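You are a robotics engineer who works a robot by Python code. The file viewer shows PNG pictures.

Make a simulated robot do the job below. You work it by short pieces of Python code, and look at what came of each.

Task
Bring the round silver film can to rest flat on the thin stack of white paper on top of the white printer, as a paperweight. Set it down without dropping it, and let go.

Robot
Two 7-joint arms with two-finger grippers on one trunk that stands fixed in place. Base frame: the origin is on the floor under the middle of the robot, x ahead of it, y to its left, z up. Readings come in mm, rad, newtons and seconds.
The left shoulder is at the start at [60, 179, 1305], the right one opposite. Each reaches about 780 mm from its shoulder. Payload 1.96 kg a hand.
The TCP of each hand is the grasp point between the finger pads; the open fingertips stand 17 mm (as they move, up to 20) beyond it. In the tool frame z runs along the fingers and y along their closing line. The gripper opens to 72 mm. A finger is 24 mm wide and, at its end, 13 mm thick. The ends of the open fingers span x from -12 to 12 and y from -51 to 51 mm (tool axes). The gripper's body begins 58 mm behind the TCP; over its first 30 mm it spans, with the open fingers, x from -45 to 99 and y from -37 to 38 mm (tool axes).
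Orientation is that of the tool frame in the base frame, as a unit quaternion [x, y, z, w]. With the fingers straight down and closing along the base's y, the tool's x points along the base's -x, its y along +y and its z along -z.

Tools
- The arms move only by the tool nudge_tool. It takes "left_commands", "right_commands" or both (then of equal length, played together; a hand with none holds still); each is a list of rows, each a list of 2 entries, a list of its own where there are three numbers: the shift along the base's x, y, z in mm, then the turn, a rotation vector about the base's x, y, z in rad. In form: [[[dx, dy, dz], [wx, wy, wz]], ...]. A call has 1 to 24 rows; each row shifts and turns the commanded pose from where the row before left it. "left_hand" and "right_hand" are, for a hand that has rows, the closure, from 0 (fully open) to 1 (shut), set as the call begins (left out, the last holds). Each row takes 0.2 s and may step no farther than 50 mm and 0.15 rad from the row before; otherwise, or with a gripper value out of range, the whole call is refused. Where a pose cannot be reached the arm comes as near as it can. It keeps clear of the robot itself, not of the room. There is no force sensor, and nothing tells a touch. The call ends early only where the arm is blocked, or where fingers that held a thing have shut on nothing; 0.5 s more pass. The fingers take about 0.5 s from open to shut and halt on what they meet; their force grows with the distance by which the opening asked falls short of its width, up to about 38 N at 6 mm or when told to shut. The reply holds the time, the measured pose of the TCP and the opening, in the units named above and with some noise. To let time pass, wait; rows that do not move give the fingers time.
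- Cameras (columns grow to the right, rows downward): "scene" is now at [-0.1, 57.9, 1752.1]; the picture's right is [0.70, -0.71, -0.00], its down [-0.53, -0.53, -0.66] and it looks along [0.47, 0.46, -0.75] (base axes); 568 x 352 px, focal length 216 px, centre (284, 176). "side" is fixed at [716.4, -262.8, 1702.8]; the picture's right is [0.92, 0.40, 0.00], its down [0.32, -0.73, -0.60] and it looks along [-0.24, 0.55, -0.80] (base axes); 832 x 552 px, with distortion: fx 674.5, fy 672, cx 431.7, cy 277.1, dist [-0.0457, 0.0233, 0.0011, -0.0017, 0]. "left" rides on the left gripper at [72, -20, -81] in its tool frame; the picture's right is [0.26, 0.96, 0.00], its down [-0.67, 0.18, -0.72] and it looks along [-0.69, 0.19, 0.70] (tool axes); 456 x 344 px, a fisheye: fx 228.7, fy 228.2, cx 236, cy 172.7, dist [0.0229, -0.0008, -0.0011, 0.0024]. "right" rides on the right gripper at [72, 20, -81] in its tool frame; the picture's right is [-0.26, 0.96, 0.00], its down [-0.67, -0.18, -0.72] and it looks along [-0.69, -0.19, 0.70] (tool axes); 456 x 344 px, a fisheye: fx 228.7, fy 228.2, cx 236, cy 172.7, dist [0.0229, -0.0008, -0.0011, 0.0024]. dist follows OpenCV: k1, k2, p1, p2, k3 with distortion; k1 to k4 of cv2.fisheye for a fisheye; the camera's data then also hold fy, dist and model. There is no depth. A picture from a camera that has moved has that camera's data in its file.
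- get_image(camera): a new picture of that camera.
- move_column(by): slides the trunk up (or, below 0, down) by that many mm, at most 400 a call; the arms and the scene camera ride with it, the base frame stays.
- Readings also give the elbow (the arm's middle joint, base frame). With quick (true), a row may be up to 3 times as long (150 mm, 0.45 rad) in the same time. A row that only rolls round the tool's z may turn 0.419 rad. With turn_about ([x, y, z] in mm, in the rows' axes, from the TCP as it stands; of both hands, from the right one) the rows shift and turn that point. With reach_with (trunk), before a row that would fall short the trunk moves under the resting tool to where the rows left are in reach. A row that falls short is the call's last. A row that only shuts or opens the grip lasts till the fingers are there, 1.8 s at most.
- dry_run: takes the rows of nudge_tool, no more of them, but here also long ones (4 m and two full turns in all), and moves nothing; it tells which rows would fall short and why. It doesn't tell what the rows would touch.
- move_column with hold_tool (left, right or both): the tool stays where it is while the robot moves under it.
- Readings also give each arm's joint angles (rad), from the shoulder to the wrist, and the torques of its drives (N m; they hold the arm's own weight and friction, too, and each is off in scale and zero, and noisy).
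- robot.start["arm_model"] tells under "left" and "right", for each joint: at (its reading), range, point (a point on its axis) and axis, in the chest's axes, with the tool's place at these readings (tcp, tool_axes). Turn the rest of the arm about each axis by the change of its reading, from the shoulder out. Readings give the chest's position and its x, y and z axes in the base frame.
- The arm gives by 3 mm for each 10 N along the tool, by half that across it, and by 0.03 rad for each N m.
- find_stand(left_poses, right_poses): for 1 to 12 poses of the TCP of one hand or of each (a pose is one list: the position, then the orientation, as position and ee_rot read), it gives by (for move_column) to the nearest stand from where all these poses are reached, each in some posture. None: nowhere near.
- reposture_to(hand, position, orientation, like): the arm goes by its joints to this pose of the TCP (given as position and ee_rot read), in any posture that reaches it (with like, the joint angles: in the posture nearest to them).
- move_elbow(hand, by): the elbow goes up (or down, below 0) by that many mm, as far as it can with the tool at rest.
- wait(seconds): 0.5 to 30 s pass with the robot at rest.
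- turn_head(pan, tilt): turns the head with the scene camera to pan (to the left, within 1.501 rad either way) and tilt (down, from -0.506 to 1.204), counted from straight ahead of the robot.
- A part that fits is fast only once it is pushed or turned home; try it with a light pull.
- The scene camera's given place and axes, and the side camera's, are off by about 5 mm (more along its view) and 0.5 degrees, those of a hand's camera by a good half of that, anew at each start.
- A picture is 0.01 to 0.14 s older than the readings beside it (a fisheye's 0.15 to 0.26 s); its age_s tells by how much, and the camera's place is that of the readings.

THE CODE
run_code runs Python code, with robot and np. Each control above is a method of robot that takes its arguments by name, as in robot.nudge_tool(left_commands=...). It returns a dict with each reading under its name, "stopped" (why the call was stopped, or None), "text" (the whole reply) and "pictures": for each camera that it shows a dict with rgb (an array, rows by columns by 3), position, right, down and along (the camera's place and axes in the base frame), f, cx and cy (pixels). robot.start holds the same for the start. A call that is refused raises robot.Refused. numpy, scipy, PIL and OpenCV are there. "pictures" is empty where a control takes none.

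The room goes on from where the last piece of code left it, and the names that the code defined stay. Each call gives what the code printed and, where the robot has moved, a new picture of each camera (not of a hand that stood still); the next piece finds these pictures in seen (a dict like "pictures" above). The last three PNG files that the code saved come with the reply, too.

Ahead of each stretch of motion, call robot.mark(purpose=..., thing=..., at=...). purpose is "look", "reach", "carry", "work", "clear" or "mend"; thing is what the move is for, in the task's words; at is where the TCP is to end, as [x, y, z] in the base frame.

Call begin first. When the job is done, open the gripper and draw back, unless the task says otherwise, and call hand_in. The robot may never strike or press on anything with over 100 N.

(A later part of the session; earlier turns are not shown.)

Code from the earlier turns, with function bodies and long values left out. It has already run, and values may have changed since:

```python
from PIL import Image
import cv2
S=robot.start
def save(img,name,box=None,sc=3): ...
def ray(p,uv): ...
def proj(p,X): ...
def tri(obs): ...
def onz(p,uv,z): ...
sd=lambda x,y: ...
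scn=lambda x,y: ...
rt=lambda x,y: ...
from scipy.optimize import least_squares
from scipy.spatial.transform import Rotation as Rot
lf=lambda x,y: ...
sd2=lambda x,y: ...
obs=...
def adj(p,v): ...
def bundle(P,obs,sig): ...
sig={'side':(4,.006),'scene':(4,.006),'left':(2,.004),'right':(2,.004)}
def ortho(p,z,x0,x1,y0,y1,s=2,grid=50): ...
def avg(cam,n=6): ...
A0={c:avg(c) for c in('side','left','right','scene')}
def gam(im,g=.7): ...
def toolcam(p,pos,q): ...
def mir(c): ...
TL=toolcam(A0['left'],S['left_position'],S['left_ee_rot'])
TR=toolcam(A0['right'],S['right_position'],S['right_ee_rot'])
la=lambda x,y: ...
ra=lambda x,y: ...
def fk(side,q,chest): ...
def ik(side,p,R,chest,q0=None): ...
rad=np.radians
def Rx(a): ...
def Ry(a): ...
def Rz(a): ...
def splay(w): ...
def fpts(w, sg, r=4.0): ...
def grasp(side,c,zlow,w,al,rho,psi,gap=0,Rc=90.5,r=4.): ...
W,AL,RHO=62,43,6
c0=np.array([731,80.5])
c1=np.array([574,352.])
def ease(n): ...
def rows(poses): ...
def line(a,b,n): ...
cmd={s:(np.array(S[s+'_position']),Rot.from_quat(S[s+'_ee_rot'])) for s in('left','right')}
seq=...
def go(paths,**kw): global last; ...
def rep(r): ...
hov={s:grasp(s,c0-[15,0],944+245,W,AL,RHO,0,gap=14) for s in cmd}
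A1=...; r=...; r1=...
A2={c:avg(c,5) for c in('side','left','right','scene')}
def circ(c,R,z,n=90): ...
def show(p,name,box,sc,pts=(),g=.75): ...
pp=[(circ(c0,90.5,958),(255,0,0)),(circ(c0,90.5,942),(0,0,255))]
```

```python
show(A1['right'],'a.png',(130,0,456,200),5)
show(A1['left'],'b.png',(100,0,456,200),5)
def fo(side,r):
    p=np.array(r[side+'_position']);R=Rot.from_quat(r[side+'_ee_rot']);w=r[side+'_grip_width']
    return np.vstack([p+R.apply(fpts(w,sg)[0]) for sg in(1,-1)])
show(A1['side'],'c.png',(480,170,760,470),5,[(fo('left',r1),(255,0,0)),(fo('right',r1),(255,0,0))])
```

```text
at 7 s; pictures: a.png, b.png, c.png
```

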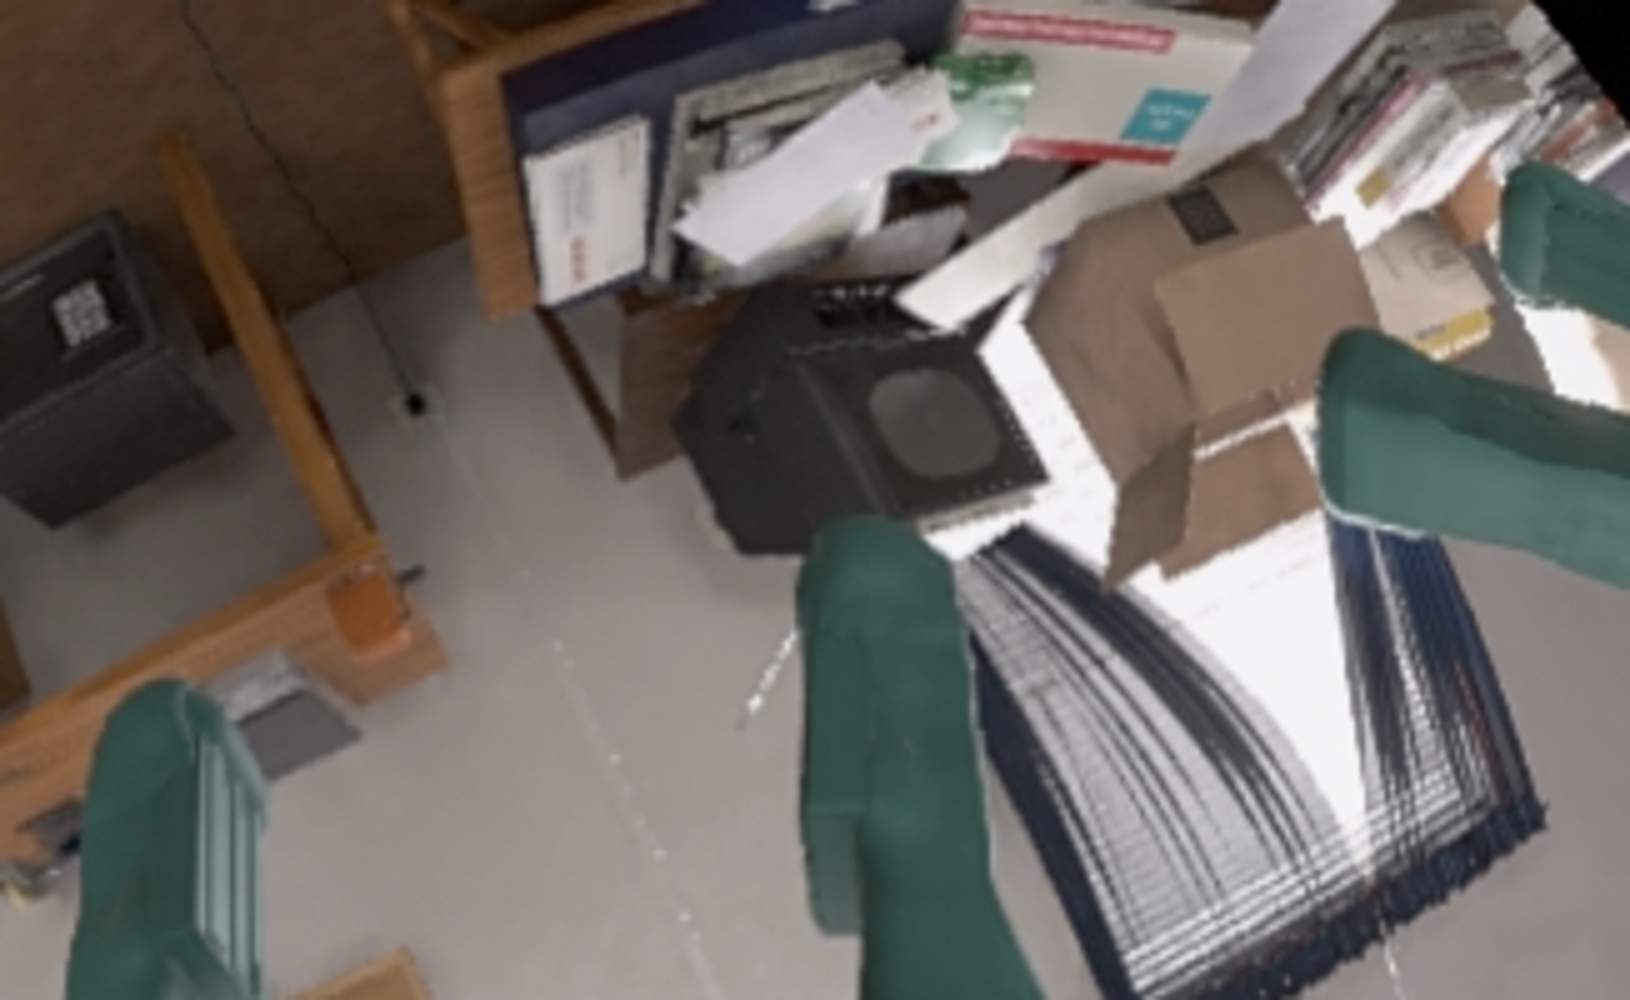

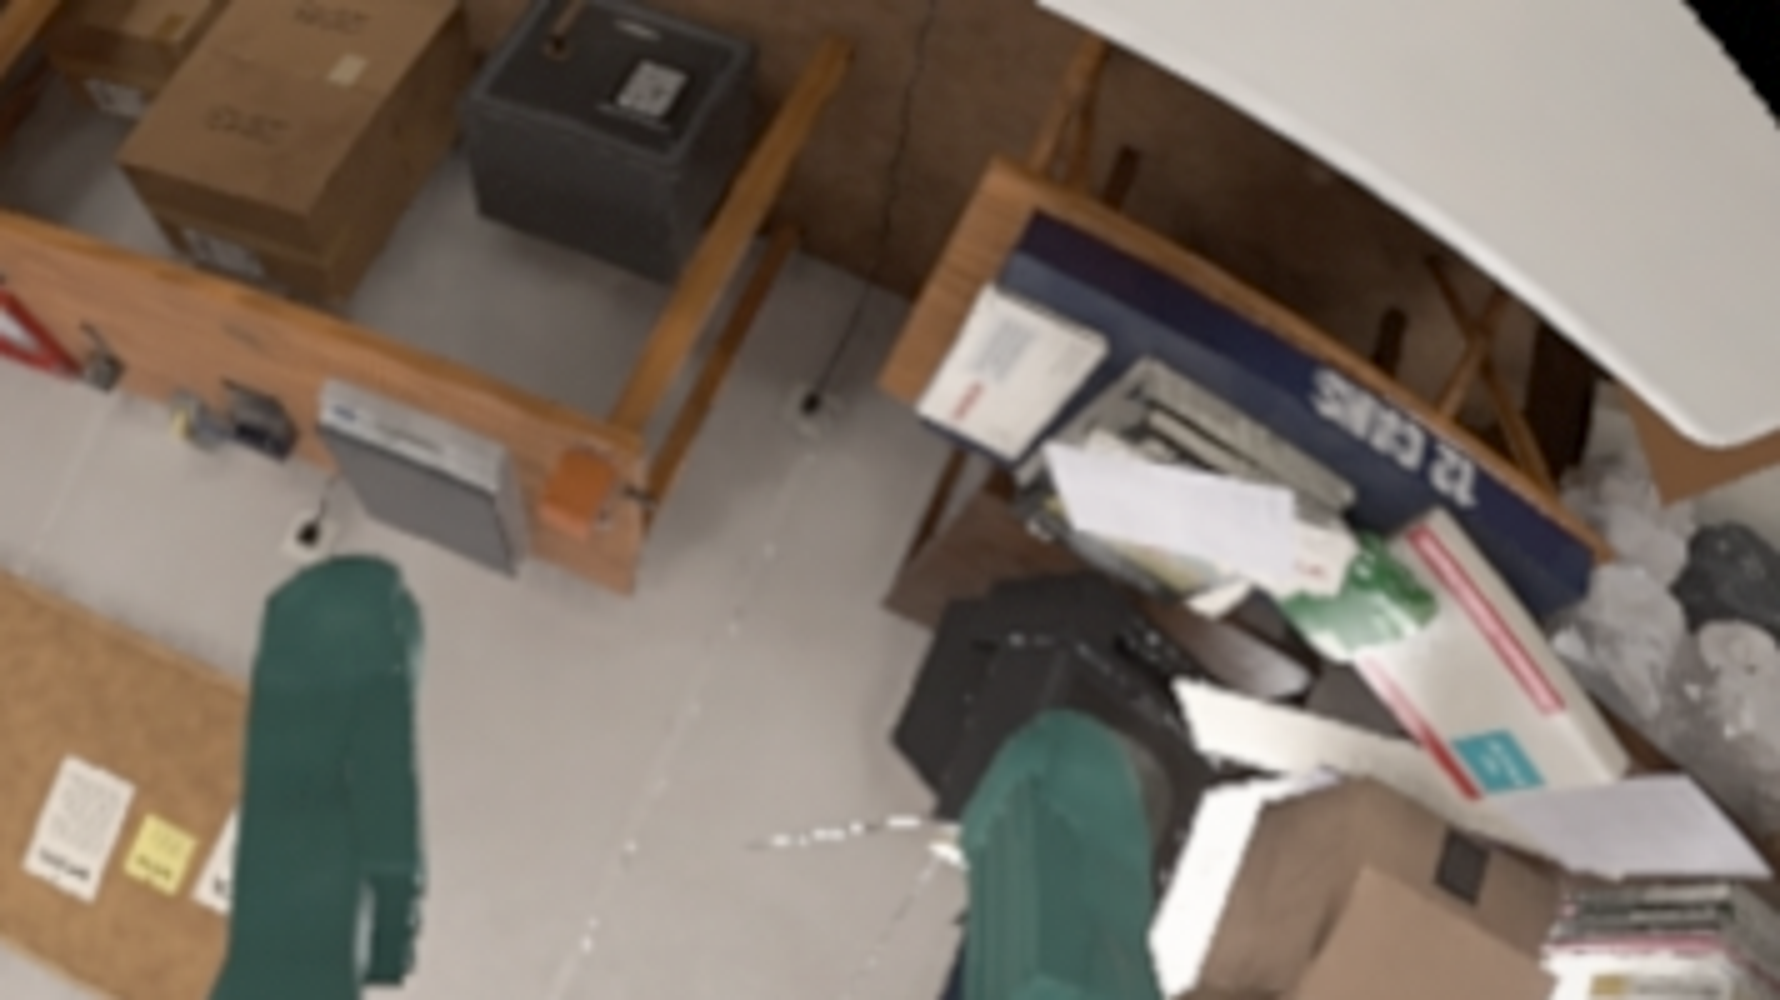

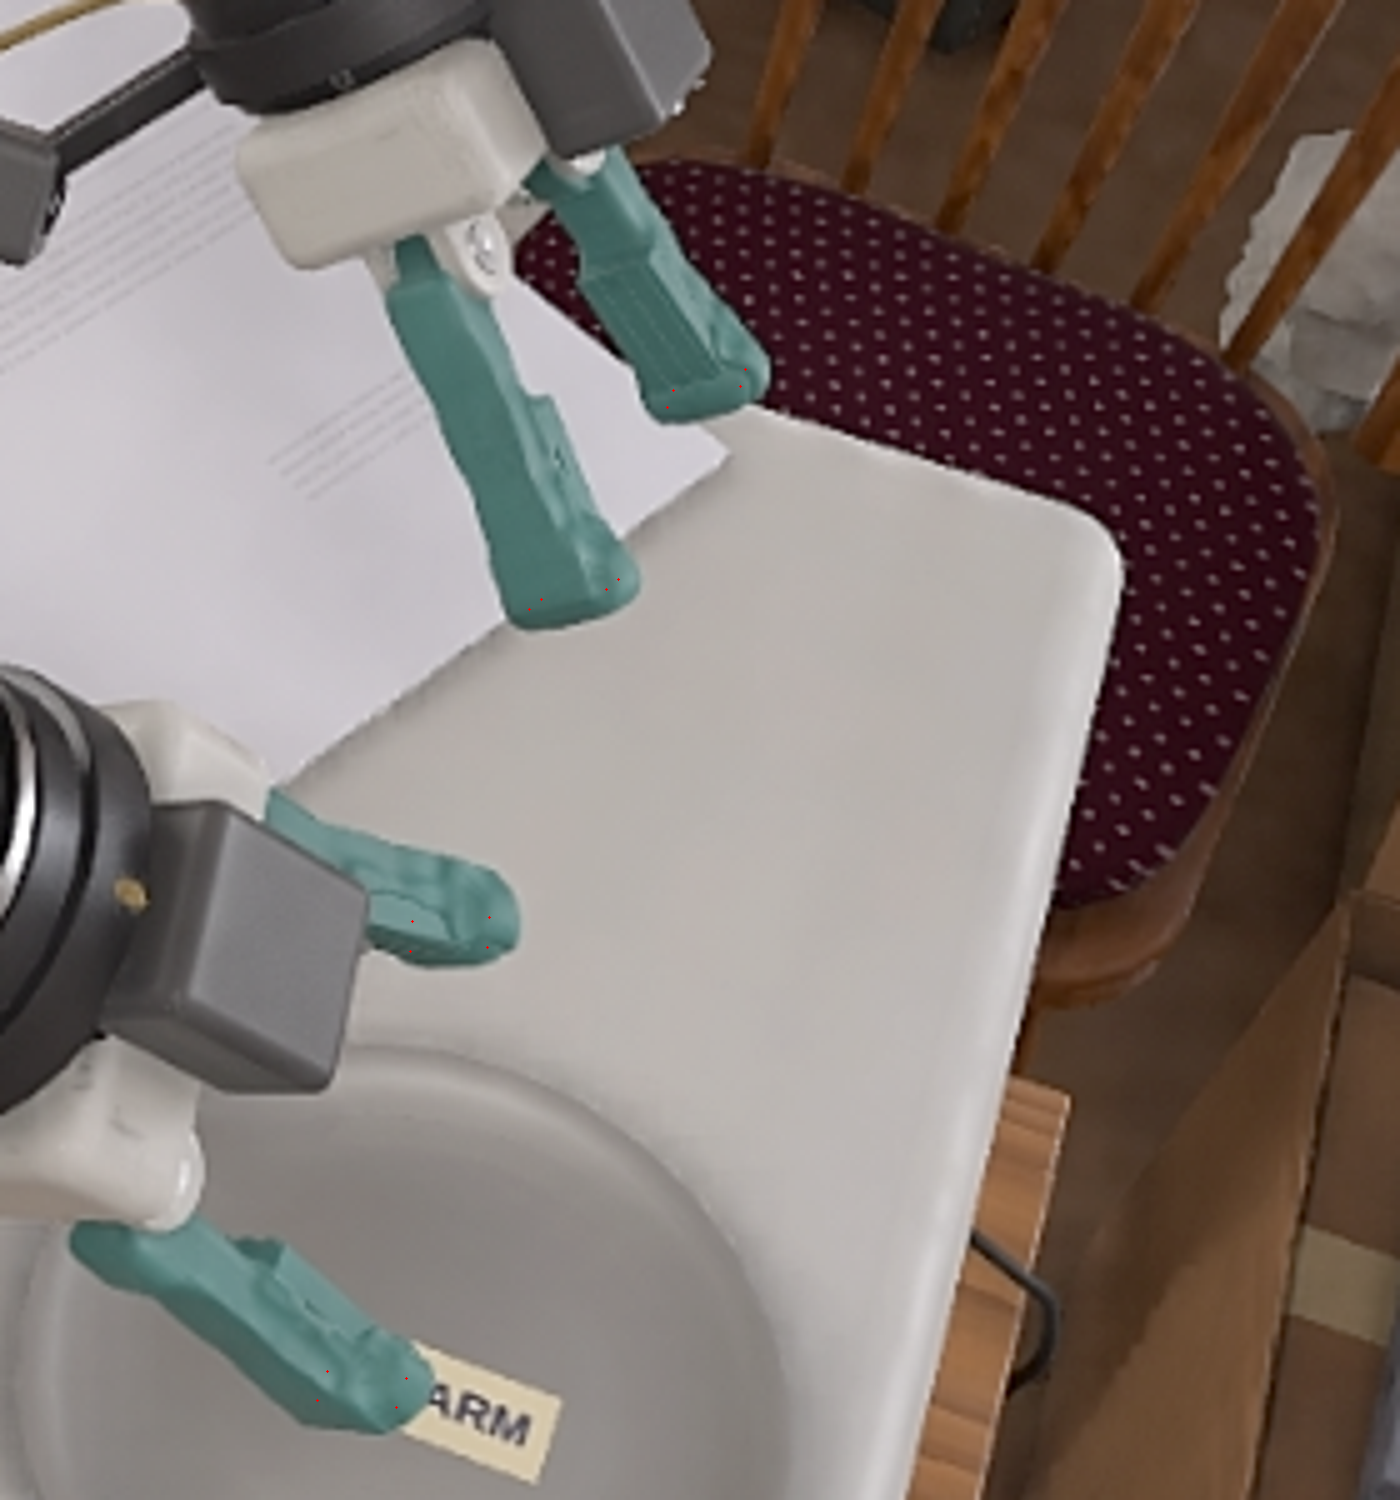

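```python
r2a=lambda x,y:(130+(x+.5)/5-.5,(y+.5)/5-.5)
l2a=lambda x,y:((x+.5)/5-.5,(y+.5)/5-.5)
l1a=lambda x,y:(100+(x+.5)/5-.5,(y+.5)/5-.5)
V={'side':('side',A0['side']),'scene':('scene',A0['scene']),'left':('left',A0['left']),'right':('right',A0['right']),
   'left1':('left',A1['left']),'right1':('right',A1['right']),'left2':('left',A2['left']),'right2':('right',A2['right'])}
ob={k:dict(v) for k,v in obs.items() if k!='t3'}
ob['l1'].update(right2=r2a(998,23),left2=l2a(889,77));ob['l2'].update(right2=r2a(876,301),left2=l2a(965,358))
ob['l3'].update(right2=r2a(765,342),left2=l2a(849,317));ob['l4'].update(right2=r2a(842,60),left2=l2a(729,37))
ob['plug']={'right1':r2a(415,404),'left1':l1a(811,403),'scene':scn(1046,68)}
ob['keypad']={'right1':r2a(81,314),'left1':l1a(652,90),'right2':r2a(119,419),'right':ra(709,653)}
ob['desk']={'right1':r2a(450,662),'left1':l1a(633,595),'left2':l2a(1082,700)}
ob['tab']={'right1':r2a(443,70),'left1':l1a(996,157),'scene':scn(786,278)}
ob['teal']={'right1':r2a(1165,117),'left1':l1a(1496,761),'right2':r2a(1274,278),'right':rt(1106,1060)}
def adjc(p,v):
    B=np.array([p['right'],p['down'],p['along']]).T
    return adj(p,np.r_[B@v[:3],B@v[3:]])
cams=['side','scene','left','right'];names=list(ob)
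TLn=dict(TL,position=np.array([72.3,-20,-81.]));TRn=dict(TR,position=np.array([72.3,20,-81.]))
tf=[((325,763),(1052,831),(957,725),(237,811)),((334,418),(1013,535),(938,403),(273,536)),((281,421),(1056,548),(993,405),(230,552))]
X0=np.array([tri([(V[c][1],uv) for c,uv in ob[n].items()])[0] for n in names])
hv=[k for k in V if k[:4] in('left','righ')]
def unpack(x):
    M={c:x[6*i:6*i+6] for i,c in enumerate(cams)};o=24
    D={k:x[o+3*i:o+3*i+3] for i,k in enumerate(hv)};o+=3*len(hv)
    T=x[o:o+9].reshape(3,3);o+=9
    CC={k:adjc(p,M[c]) for k,(c,p) in V.items()}
    for k in hv:CC[k]['position']=CC[k]['position']+D[k]
    return M,D,T,dict(zip(names,x[o:].reshape(-1,3))),CC
def f(x):
    M,D,T,XX,CC=unpack(x);r=[]
    for c in cams:r+=list(M[c][:3]/sig[c][0])+list(M[c][3:]/sig[c][1])
    for k in hv:r+=list(D[k]/.6)
    for n in names:
        for c,uv in ob[n].items():r+=list((proj(CC[c],XX[n])-uv)/.45)
    a,b=adjc(TLn,M['left']),adjc(TRn,M['right']);m=np.array([1,-1,1])
    for t,u in zip(T,tf):
        r+=list(np.r_[proj(a,t*m)-la(*u[0]),proj(a,t)-la(*u[1]),proj(b,t)-ra(*u[2]),proj(b,t*m)-ra(*u[3])]/.6)
    r+=[(XX[k][2]-XX['l1'][2])/.3 for k in('l2','l3','l4')]+[(XX[k][2]-XX['pn'][2])/.5 for k in('pl','pr','pf')]
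    return np.array(r)
s=least_squares(f,np.r_[np.zeros(24+3*len(hv)),[15,23,-51,13.6,26.6,-24,14,30,-25],X0.ravel()],loss='soft_l1',f_scale=2,x_scale='jac')
M,D,T,XX,CC=unpack(s.x)
for c in cams:print(c,M[c][:3].round(1),np.degrees(M[c][3:]).round(2))
print(T.round(1))
for n in names: print(n,XX[n].round(1),{c:(proj(CC[c],XX[n])-uv).round(1).tolist() for c,uv in ob[n].items()})
lc=np.mean([XX[k] for k in('l1','l2','l3','l4')],0);print(lc)
pp=[(circ(lc,90,lc[2]-.5),(255,0,0)),(circ(lc,90,lc[2]-15),(0,255,255))]
show(CC['right2'],'a.png',(130,0,456,130),5,pp,g=.55)
show(CC['left2'],'b.png',(50,0,350,130),5,pp,g=1)
show(CC['side'],'c.png',(460,360,680,552),6,pp)
```

```text
side [-1.8  0.7 -9.1] [-0.13  0.04 -0.3 ]
scene [2.7 2.  3.3] [-0.44  0.27 -0.2 ]
left [-1.2 -2.5  0.4] [-0.13 -0.07  0.25]
right [-0.2  2.1 -1.5] [0.05 0.11 0.04]
[[ 13.7  23.3 -50.4]
 [ 12.4  27.1 -23.3]
 [ 12.7  30.9 -24.6]]
pn [634.9 206.6 943.7] {'side': [0.1, 0.0], 'scene': [-0.1, 0.1], 'right': [-0.1, -0.2]}
pr [736.6 399.  943.6] {'side': [0.1, -0.4], 'scene': [0.2, 0.3], 'right': [-0.4, -0.1], 'left': [-0.2, 0.1]}
pl [386.2 337.8 943.7] {'side': [0.1, -0.1], 'scene': [0.2, 0.1], 'right': [0.1, 0.4], 'left': [0.0, -0.4]}
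pf [488.2 531.  943.7] {'side': [-0.0, 0.1], 'left': [0.1, 0.1]}
l1 [697.5  91.1 956.5] {'side': [-0.4, 0.2], 'scene': [0.0, -0.0], 'left': [0.2, 0.9], 'right2': [-0.2, -0.3], 'left2': [0.1, 0.2]}
l2 [768.9  91.3 956.4] {'side': [0.0, 0.2], 'scene': [-0.5, -0.1], 'left': [-0.2, 0.3], 'right2': [0.3, -0.0], 'left2': [-0.2, 0.0]}
l3 [769.1  68.9 956.5] {'side': [0.1, -0.1], 'scene': [-0.2, 0.1], 'left': [0.1, -0.6], 'right2': [-0.0, 0.3], 'left2': [-0.0, -0.1]}
l4 [697.5  68.9 956.5] {'side': [-0.0, -0.1], 'scene': [0.4, -0.1], 'left': [0.1, 0.3], 'right2': [-0.0, -0.0], 'left2': [0.0, -0.1]}
t1 [422.3 -50.1 640.5] {'side': [-0.0, 0.1], 'scene': [0.3, -0.1], 'right': [0.6, -0.1], 'left': [-0.2, -0.3]}
t2 [419.5 422.1 640.6] {'right': [-0.0, -0.1], 'left': [-0.0, 0.1]}
plug [2426.9   90.   295.8] {'right1': [0.2, 0.1], 'left1': [0.2, -0.1], 'scene': [0.3, 0.3]}
keypad [1977.7 -309.   134.5] {'right1': [-0.0, 0.2], 'left1': [-0.0, -0.1], 'right2': [-0.0, -0.1], 'right': [0.2, 0.1]}
desk [2494.2  -46.5  733.9] {'right1': [0.0, 0.0], 'left1': [0.0, -0.0], 'left2': [-0.0, -0.0]}
tab [1304.4  171.5  597.2] {'right1': [-0.1, -0.2], 'left1': [-0.2, 0.1], 'scene': [-0.3, -0.3]}
teal [1462.7  852.9  761.9] {'right1': [-0.3, 0.1], 'left1': [0.0, 0.1], 'right2': [0.1, 0.4], 'right': [0.1, -0.7]}
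[733.2523661   80.02242411 956.48065046]
at 7 s; pictures: a.png, b.png, c.png
```

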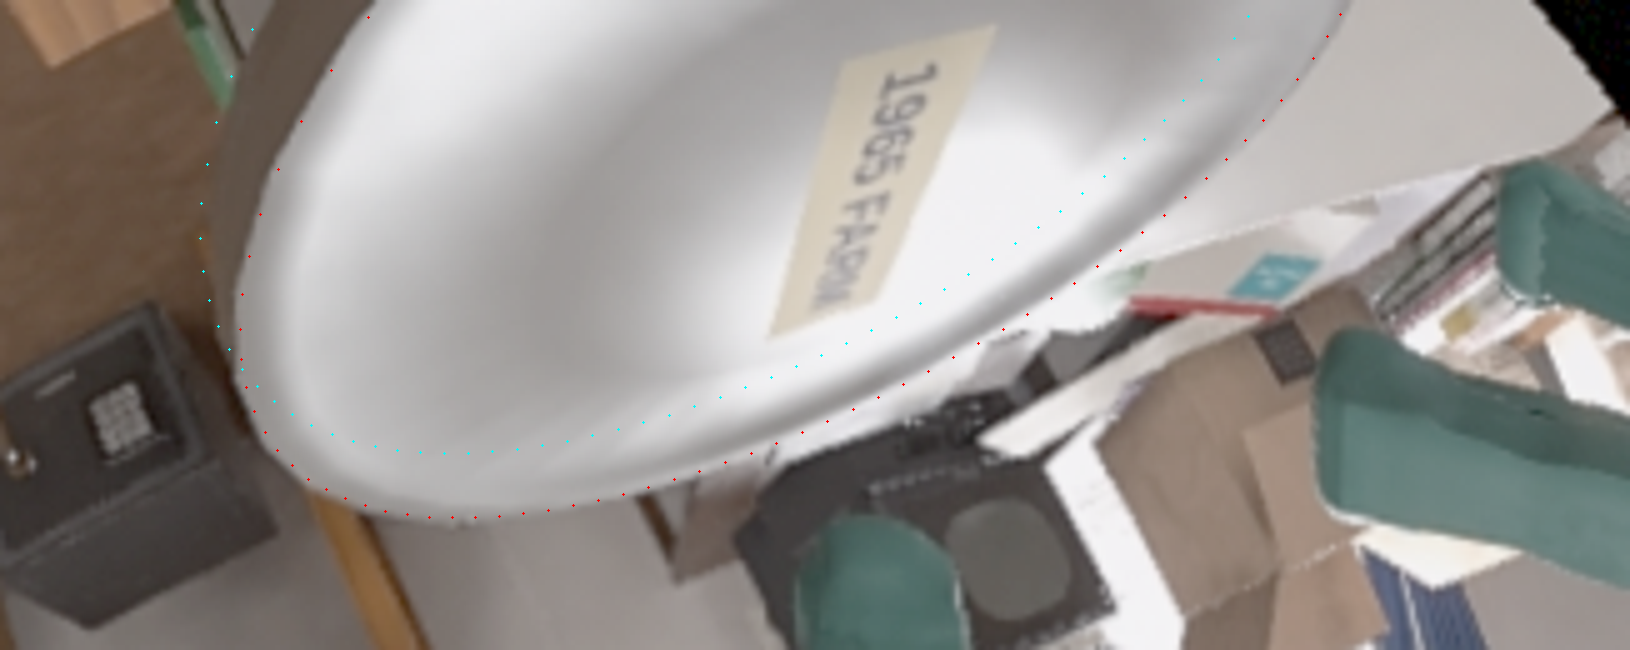

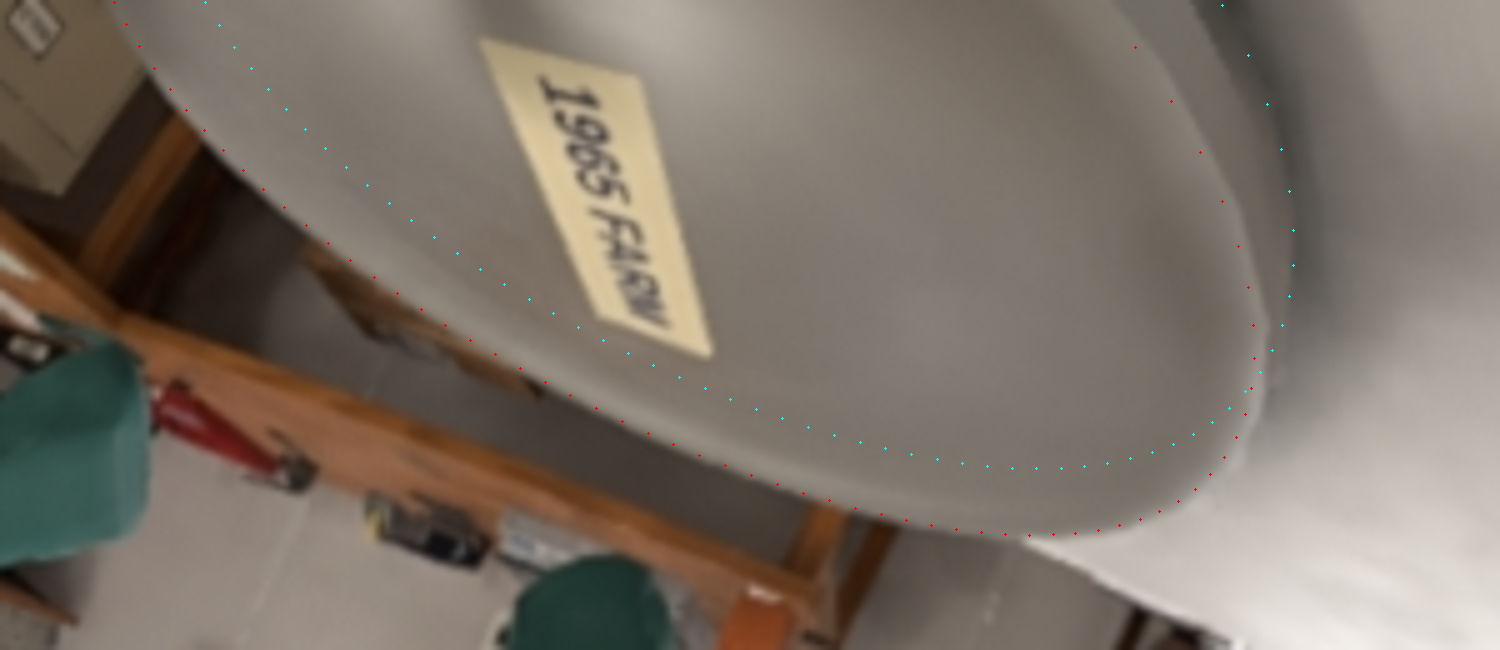

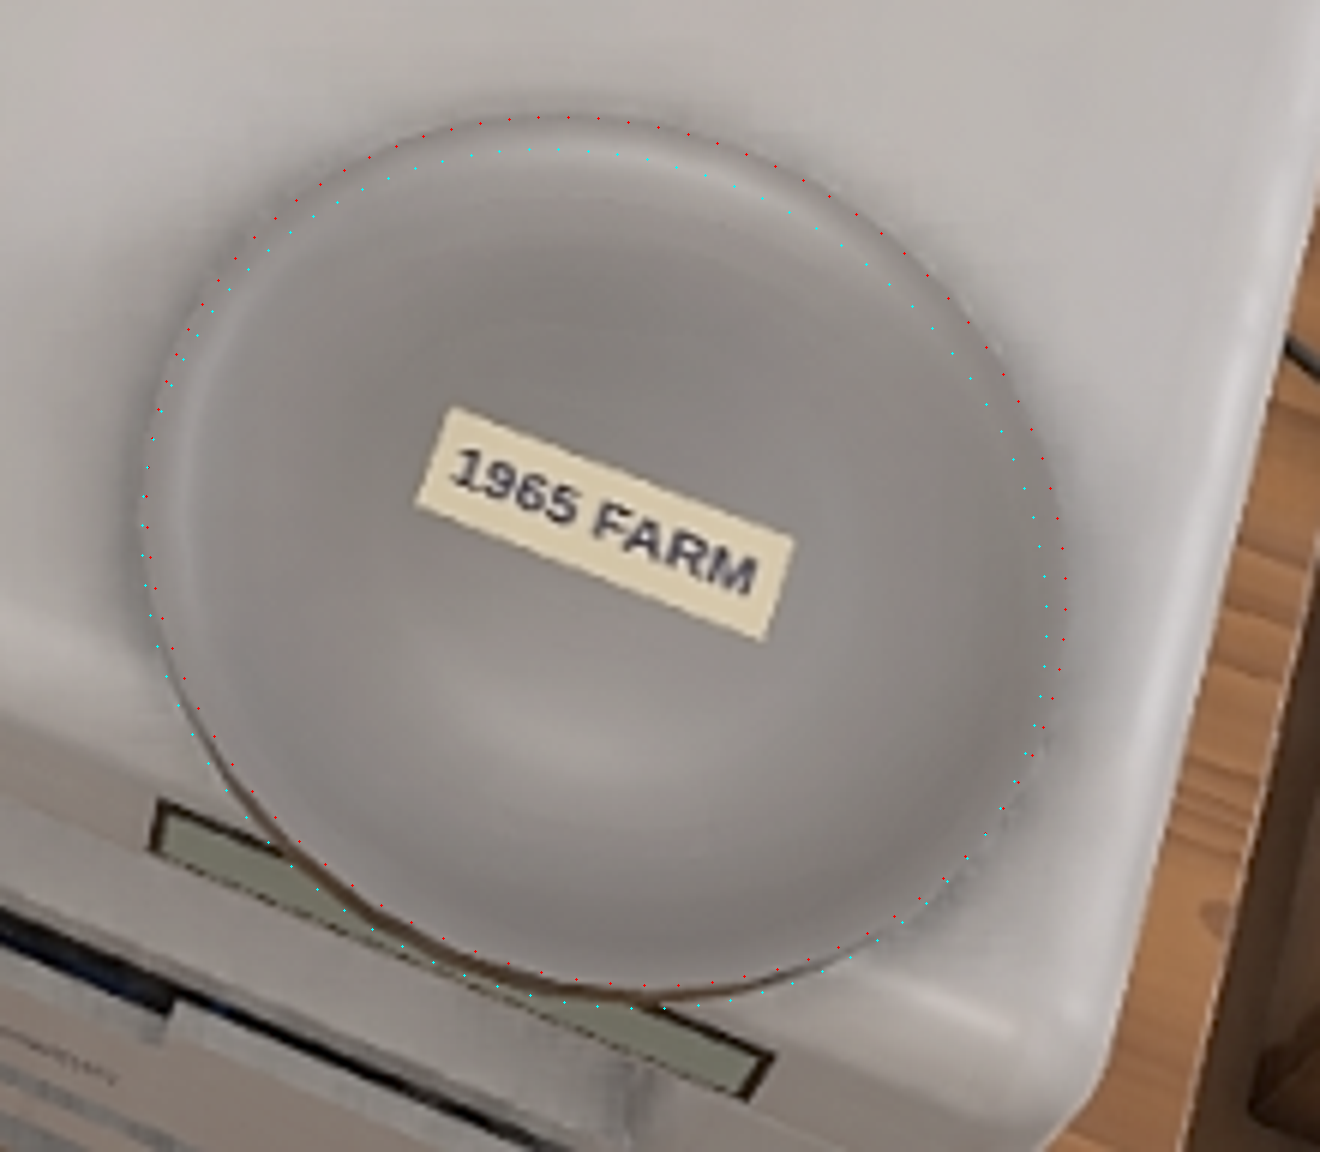

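```python
c0=np.array([733.2,80.0]);cg=c0+[2,0]
cmd['left']=(cmd['left'][0]+[-1.8,-1.8,.8],cmd['left'][1]);cmd['right']=(cmd['right'][0]+[-1.8,0,.6],cmd['right'][1])
tg={s:grasp(s,cg,943.5,W,AL,RHO,0,gap=5,Rc=91) for s in cmd}
robot.mark(purpose='reach',thing='round silver film can',at=tg['right'][0].tolist())
r3=go({s:line(cmd[s],tg[s],7) for s in cmd})
def snap(n=4):
    return {c:adjc(avg(c,n),M[c]) for c in('side','left','right','scene')}
def virt(p,tgt,fov=40,n=700,pts=(),g=.7,asp=1.):
    a=np.array(tgt,float)-p['position'];a/=np.linalg.norm(a);r=np.cross(a,[0,0,1]);r/=np.linalg.norm(r);d=np.cross(a,r)
    F=n/2/np.tan(rad(fov/2));h=int(n*asp);u,v=np.meshgrid(np.arange(n)-n/2,np.arange(h)-h/2)
    G=p['position']+a*F+u.reshape(-1,1)*r+v.reshape(-1,1)*d
    uv=proj(p,G).reshape(h,n,2).astype(np.float32)
    im=cv2.remap(gam(p['rgb'],g),uv[...,0],uv[...,1],cv2.INTER_CUBIC)
    for Q,col in pts:
        for q in np.atleast_2d(Q)-p['position']:
            if q@a>1:cv2.circle(im,(int(n/2+F*(q@r)/(q@a)),int(h/2+F*(q@d)/(q@a))),2,col,-1)
    return im
A3=snap()
pp=[(circ(c0,91,955),(255,0,0)),(circ(c0,91,941),(0,255,255)),(fo('left',r3),(255,255,0)),(fo('right',r3),(255,255,0))]
Image.fromarray(np.hstack([virt(A3['left'],[733,150,955],55,800,pp),virt(A3['right'],[733,10,955],55,800,pp)])).save('a.png')
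show(A3['side'],'b.png',(440,310,660,552),4)
```

```text
t 9.0 stopped None chest [2.7, 0.6, 1104.7]
left [724.7, 148.5, 972.9] err [-2.  -1.5  1.2] [ 0.06 -0.23  0.01] w 61.9 
   q [0.175, 1.007, 0.248, 1.075, 0.424, 0.372, -0.501] tau [-0.6, -14.34, 0.57, -4.62, 0.08, -0.18, 0.12] elbow [305.2, 211.6, 1220.6]
right [725.7, 10.7, 970.2] err [-1.   0.7 -1.5] [-0.21  0.27  0.01] w 61.9 
   q [-0.257, 1.089, -0.016, 0.902, 0.307, 0.365, -0.028] tau [0.36, -19.05, 0.26, -8.02, 0.16, -0.69, -0.23] elbow [304.5, -117.3, 1199.3]
at 9 s; pictures: scene, right, left, side, a.png, b.png
```

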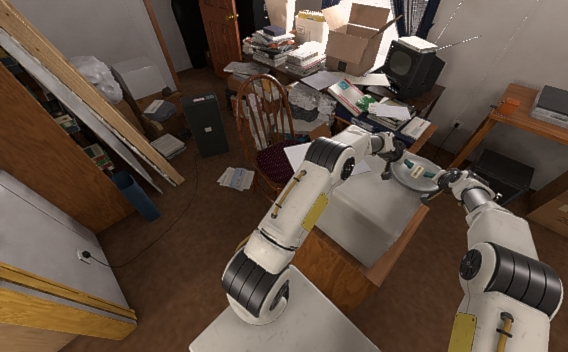

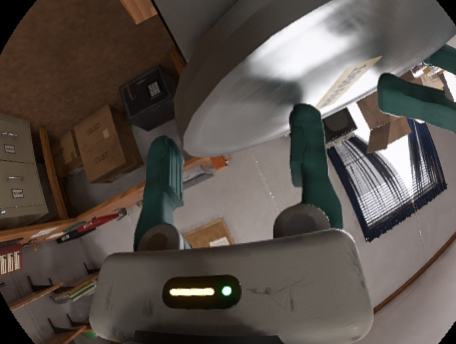

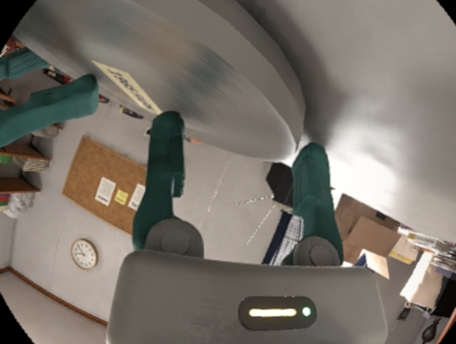

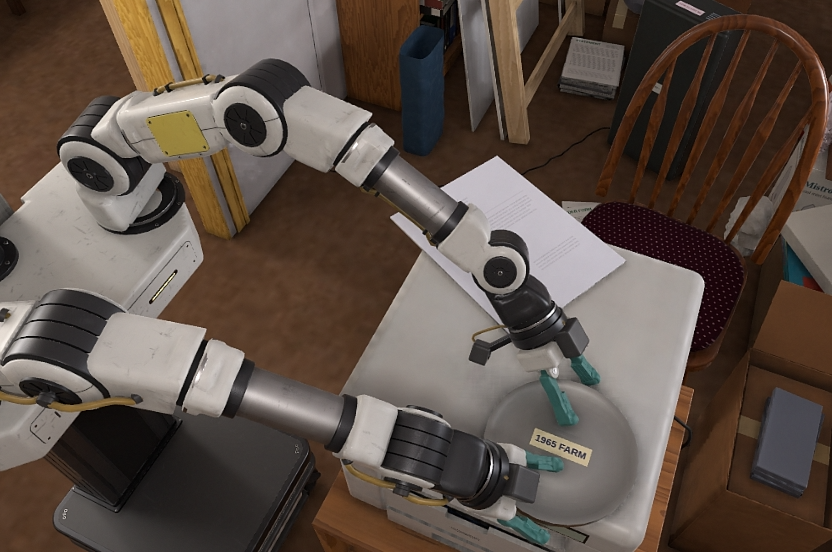

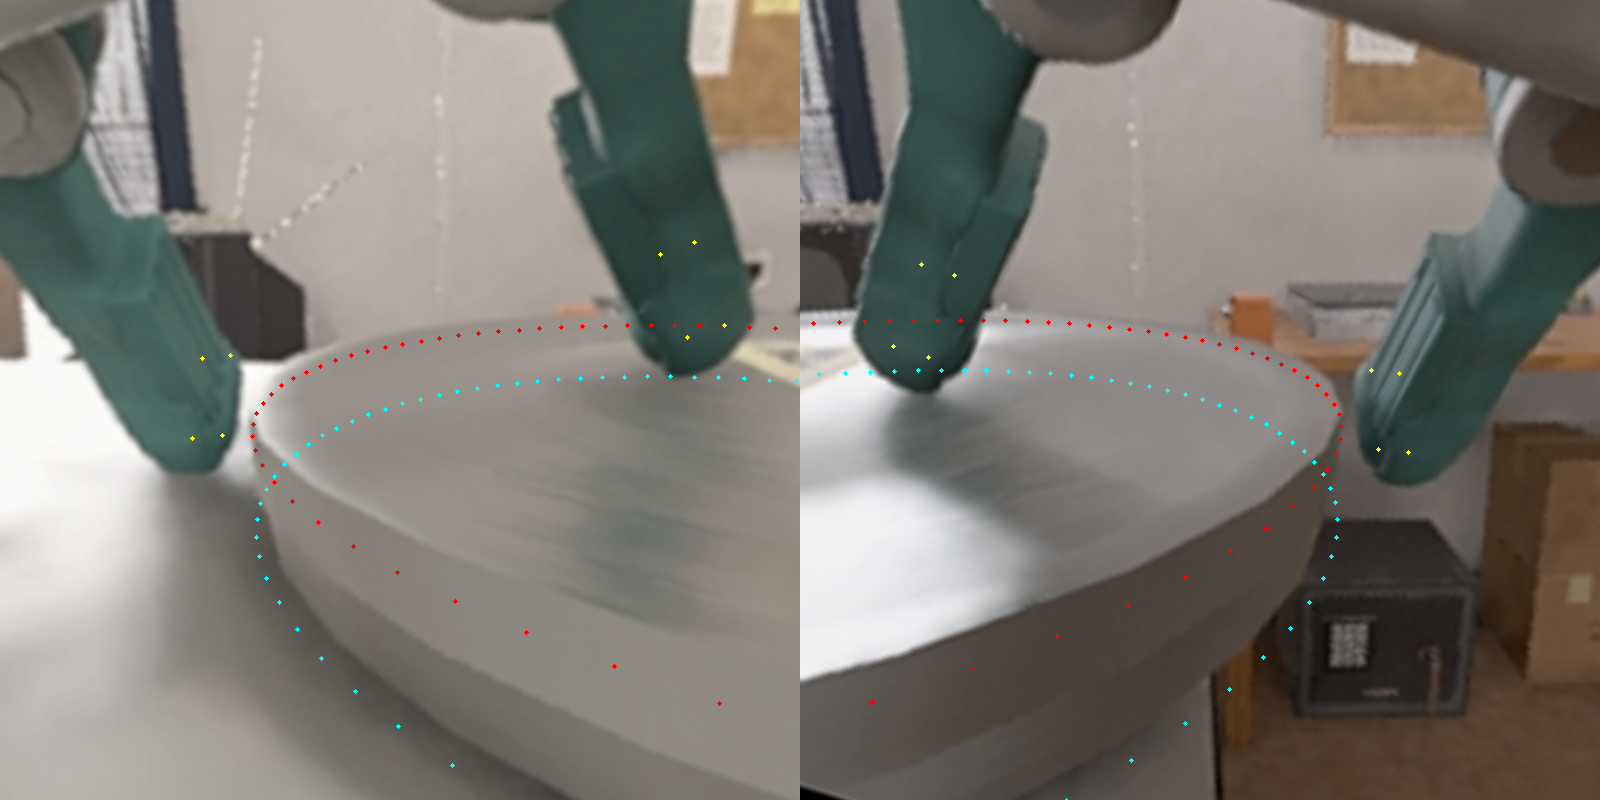

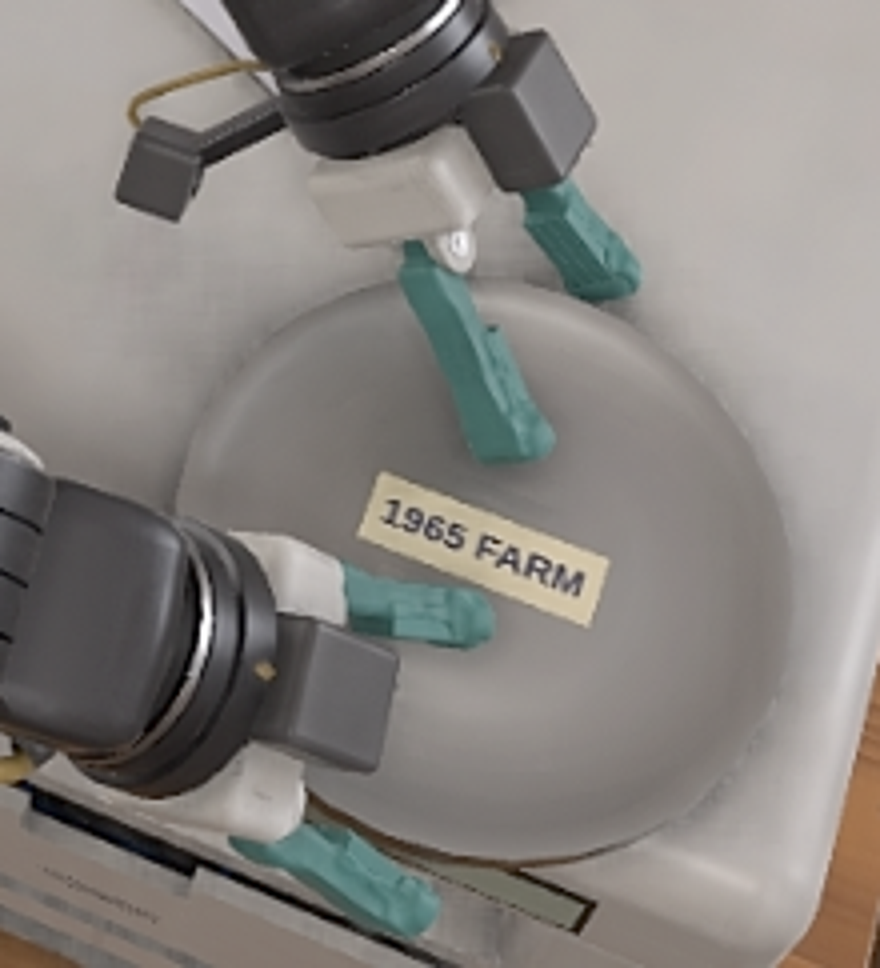

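```python
def vray(p,tgt,fov,n,uv,asp=1.):
    a=np.array(tgt,float)-p['position'];a/=np.linalg.norm(a);r=np.cross(a,[0,0,1]);r/=np.linalg.norm(r);d=np.cross(a,r)
    F=n/2/np.tan(rad(fov/2));v=a*F+(uv[0]-n/2)*r+(uv[1]-n*asp/2)*d;return v/np.linalg.norm(v)
def hit(p,d,c,R):
    o=p['position'][:2]-c;A=d[:2]@d[:2];B=o@d[:2];Cq=o@o-R*R;t=(-B-np.sqrt(max(B*B-A*Cq,0)))/A;return (p['position']+t*d).round(1)
for nm,pts in(('top',[(330,510),(450,570),(600,626),(790,676)]),('mid',[(300,556),(450,650),(600,718),(780,770)]),('bot',[(340,645),(450,728),(570,797)])):
    print('L',nm,[hit(A3['left'],vray(A3['left'],[733,150,955],55,800,u),c0,91).tolist() for u in pts])
for nm,pts in(('top',[(480,485),(380,550),(230,607),(10,678)]),('mid',[(440,595),(300,675),(100,752)]),('bot',[(440,640),(350,725),(230,795)])):
    print('R',nm,[hit(A3['right'],vray(A3['right'],[733,10,955],55,800,u),c0,91).tolist() for u in pts])
print(A3['left']['position'],A3['right']['position'])
Image.fromarray(np.hstack([virt(A3['left'],[733,171,952],28,800,g=1),virt(A3['right'],[733,-11,952],28,800,g=.55)])).save('a.png')
Image.fromarray(np.vstack([virt(A3['left'],[733,110,950],100,1400,g=1,asp=.45),virt(A3['right'],[733,50,950],100,1400,g=.6,asp=.45)])).save('b.png')
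```

```text
L top [[680.3, 154.1, 957.1], [668.1, 143.6, 957.3], [660.2, 134.4, 957.4], [654.3, 125.3, 958.0]]
L mid [[686.3, 158.0, 949.8], [668.0, 143.5, 950.8], [660.0, 134.0, 951.0], [654.2, 125.2, 952.1]]
L bot [[679.2, 153.3, 944.3], [667.9, 143.4, 944.2], [661.0, 135.4, 944.2]]
R top [[684.5, 3.1, 958.5], [671.9, 12.8, 957.7], [662.2, 23.1, 958.0], [654.4, 34.5, 957.9]]
R mid [[678.4, 7.3, 950.1], [665.8, 18.9, 950.3], [656.7, 30.7, 950.9]]
R bot [[678.5, 7.3, 945.3], [669.2, 15.3, 943.3], [661.6, 23.8, 943.2]]
[615.86948959 145.10165049 982.19598301] [613.94030766  12.23769199 984.82145935]
at 9 s; pictures: a.png, b.png
```

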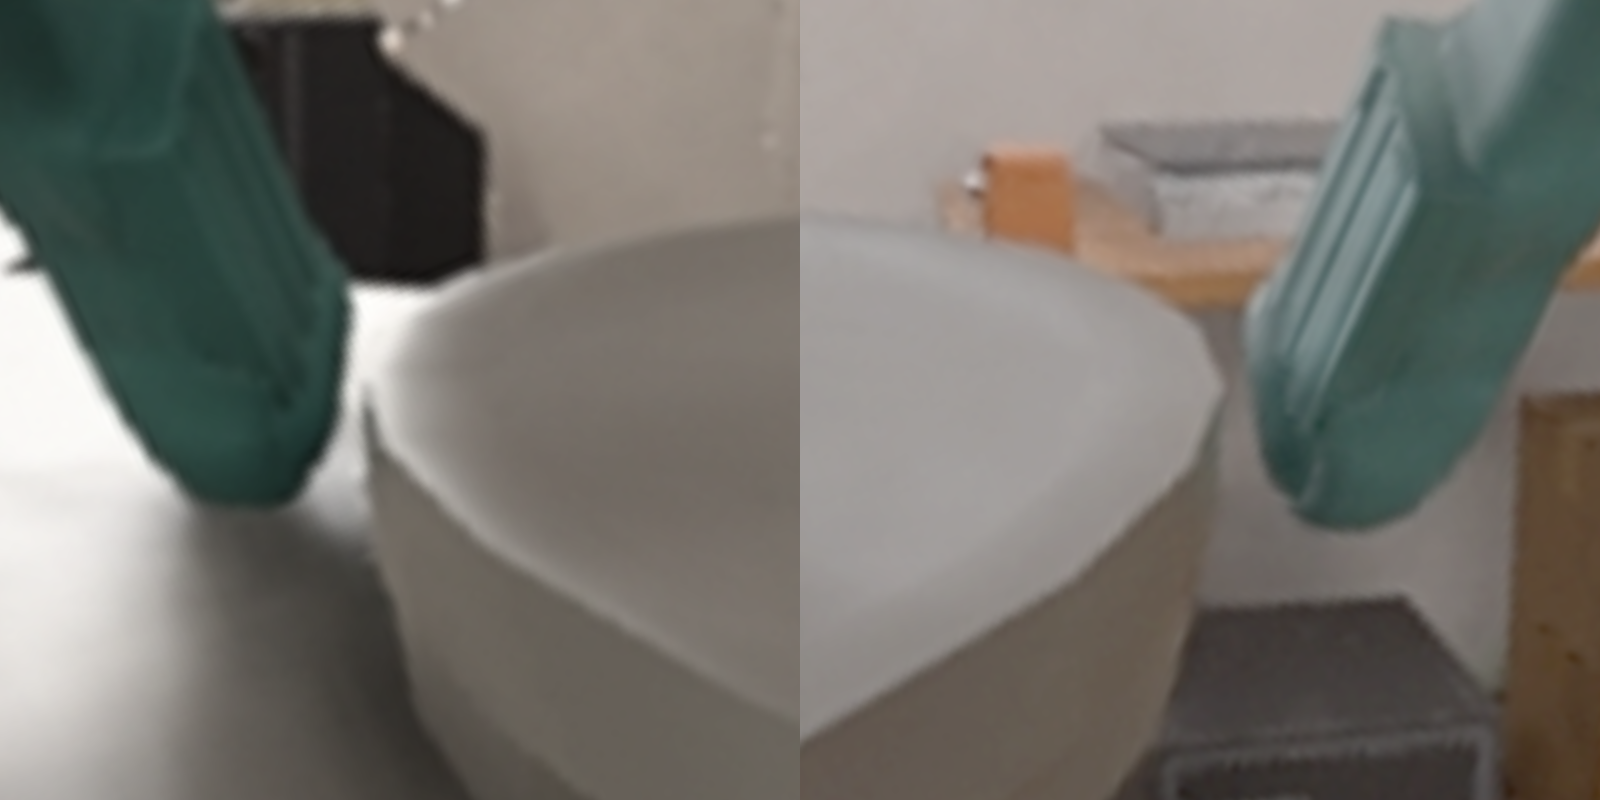

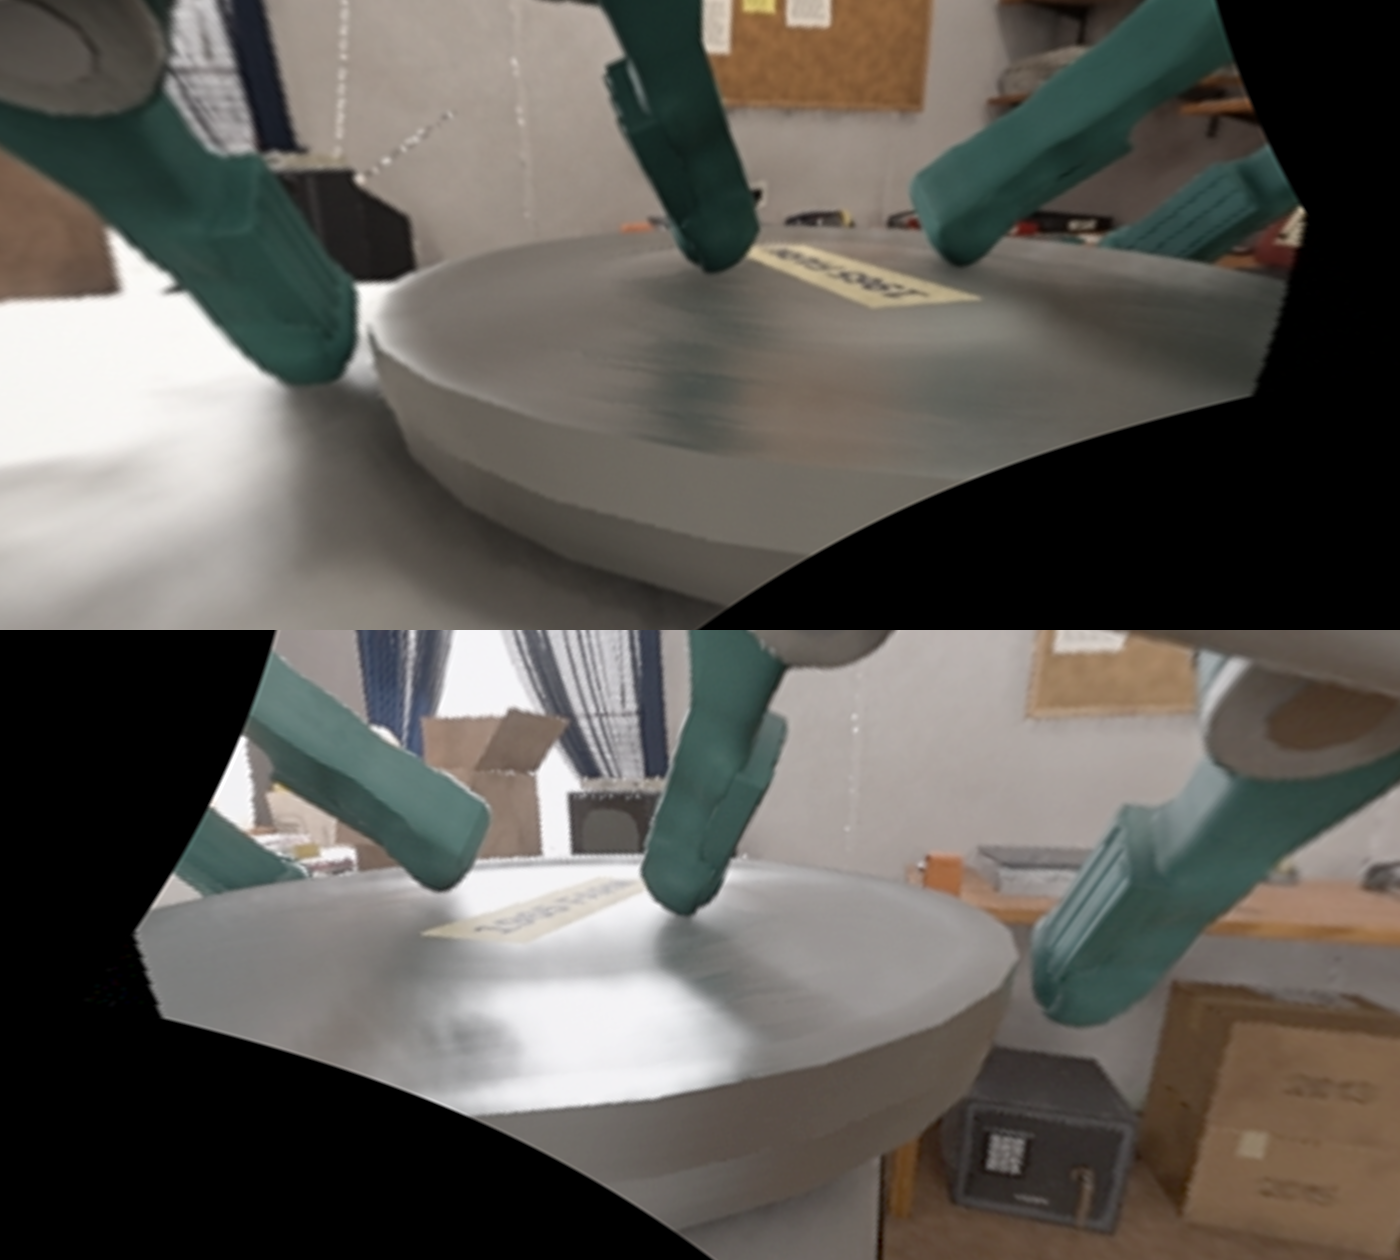

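```python
def sh(s,d):return (cmd[s][0]+np.array(d,float),cmd[s][1])
tg={'left':sh('left',[1,-8,1.3]),'right':sh('right',[0,8,2.6])}
robot.mark(purpose='reach',thing='round silver film can',at=tg['right'][0].tolist())
r4=go({s:line(cmd[s],tg[s],6) for s in cmd})
A4=snap()
Image.fromarray(np.hstack([virt(A4['left'],[733,171,952],28,800,g=1),virt(A4['right'],[733,-11,952],28,800,g=.55)])).save('a.png')
show(A4['side'],'b.png',(440,310,660,552),4,[(circ(c0,91,957),(255,0,0))])
```

```text
t 10.5 stopped None chest [3.1, 0.6, 1104.6]
left [725.5, 141.0, 973.0] err [-2.2 -1.   0. ] [ 0.12  0.   -0.13] w 61.9 
   q [0.152, 1.011, 0.232, 1.065, 0.421, 0.372, -0.478] tau [-1.0, -14.3, 1.48, -4.75, 0.26, -0.11, 0.03] elbow [304.6, 206.4, 1219.0]
right [726.9, 17.5, 974.4] err [ 0.2 -0.5  0.1] [-0.16  0.28 -0.1 ] w 61.9 
   q [-0.276, 1.096, -0.035, 0.876, 0.304, 0.382, 0.0] tau [-0.39, -19.45, 0.46, -8.07, 0.22, -0.77, -0.27] elbow [307.3, -114.0, 1199.4]
at 11 s; pictures: scene, right, left, side, a.png, b.png
```

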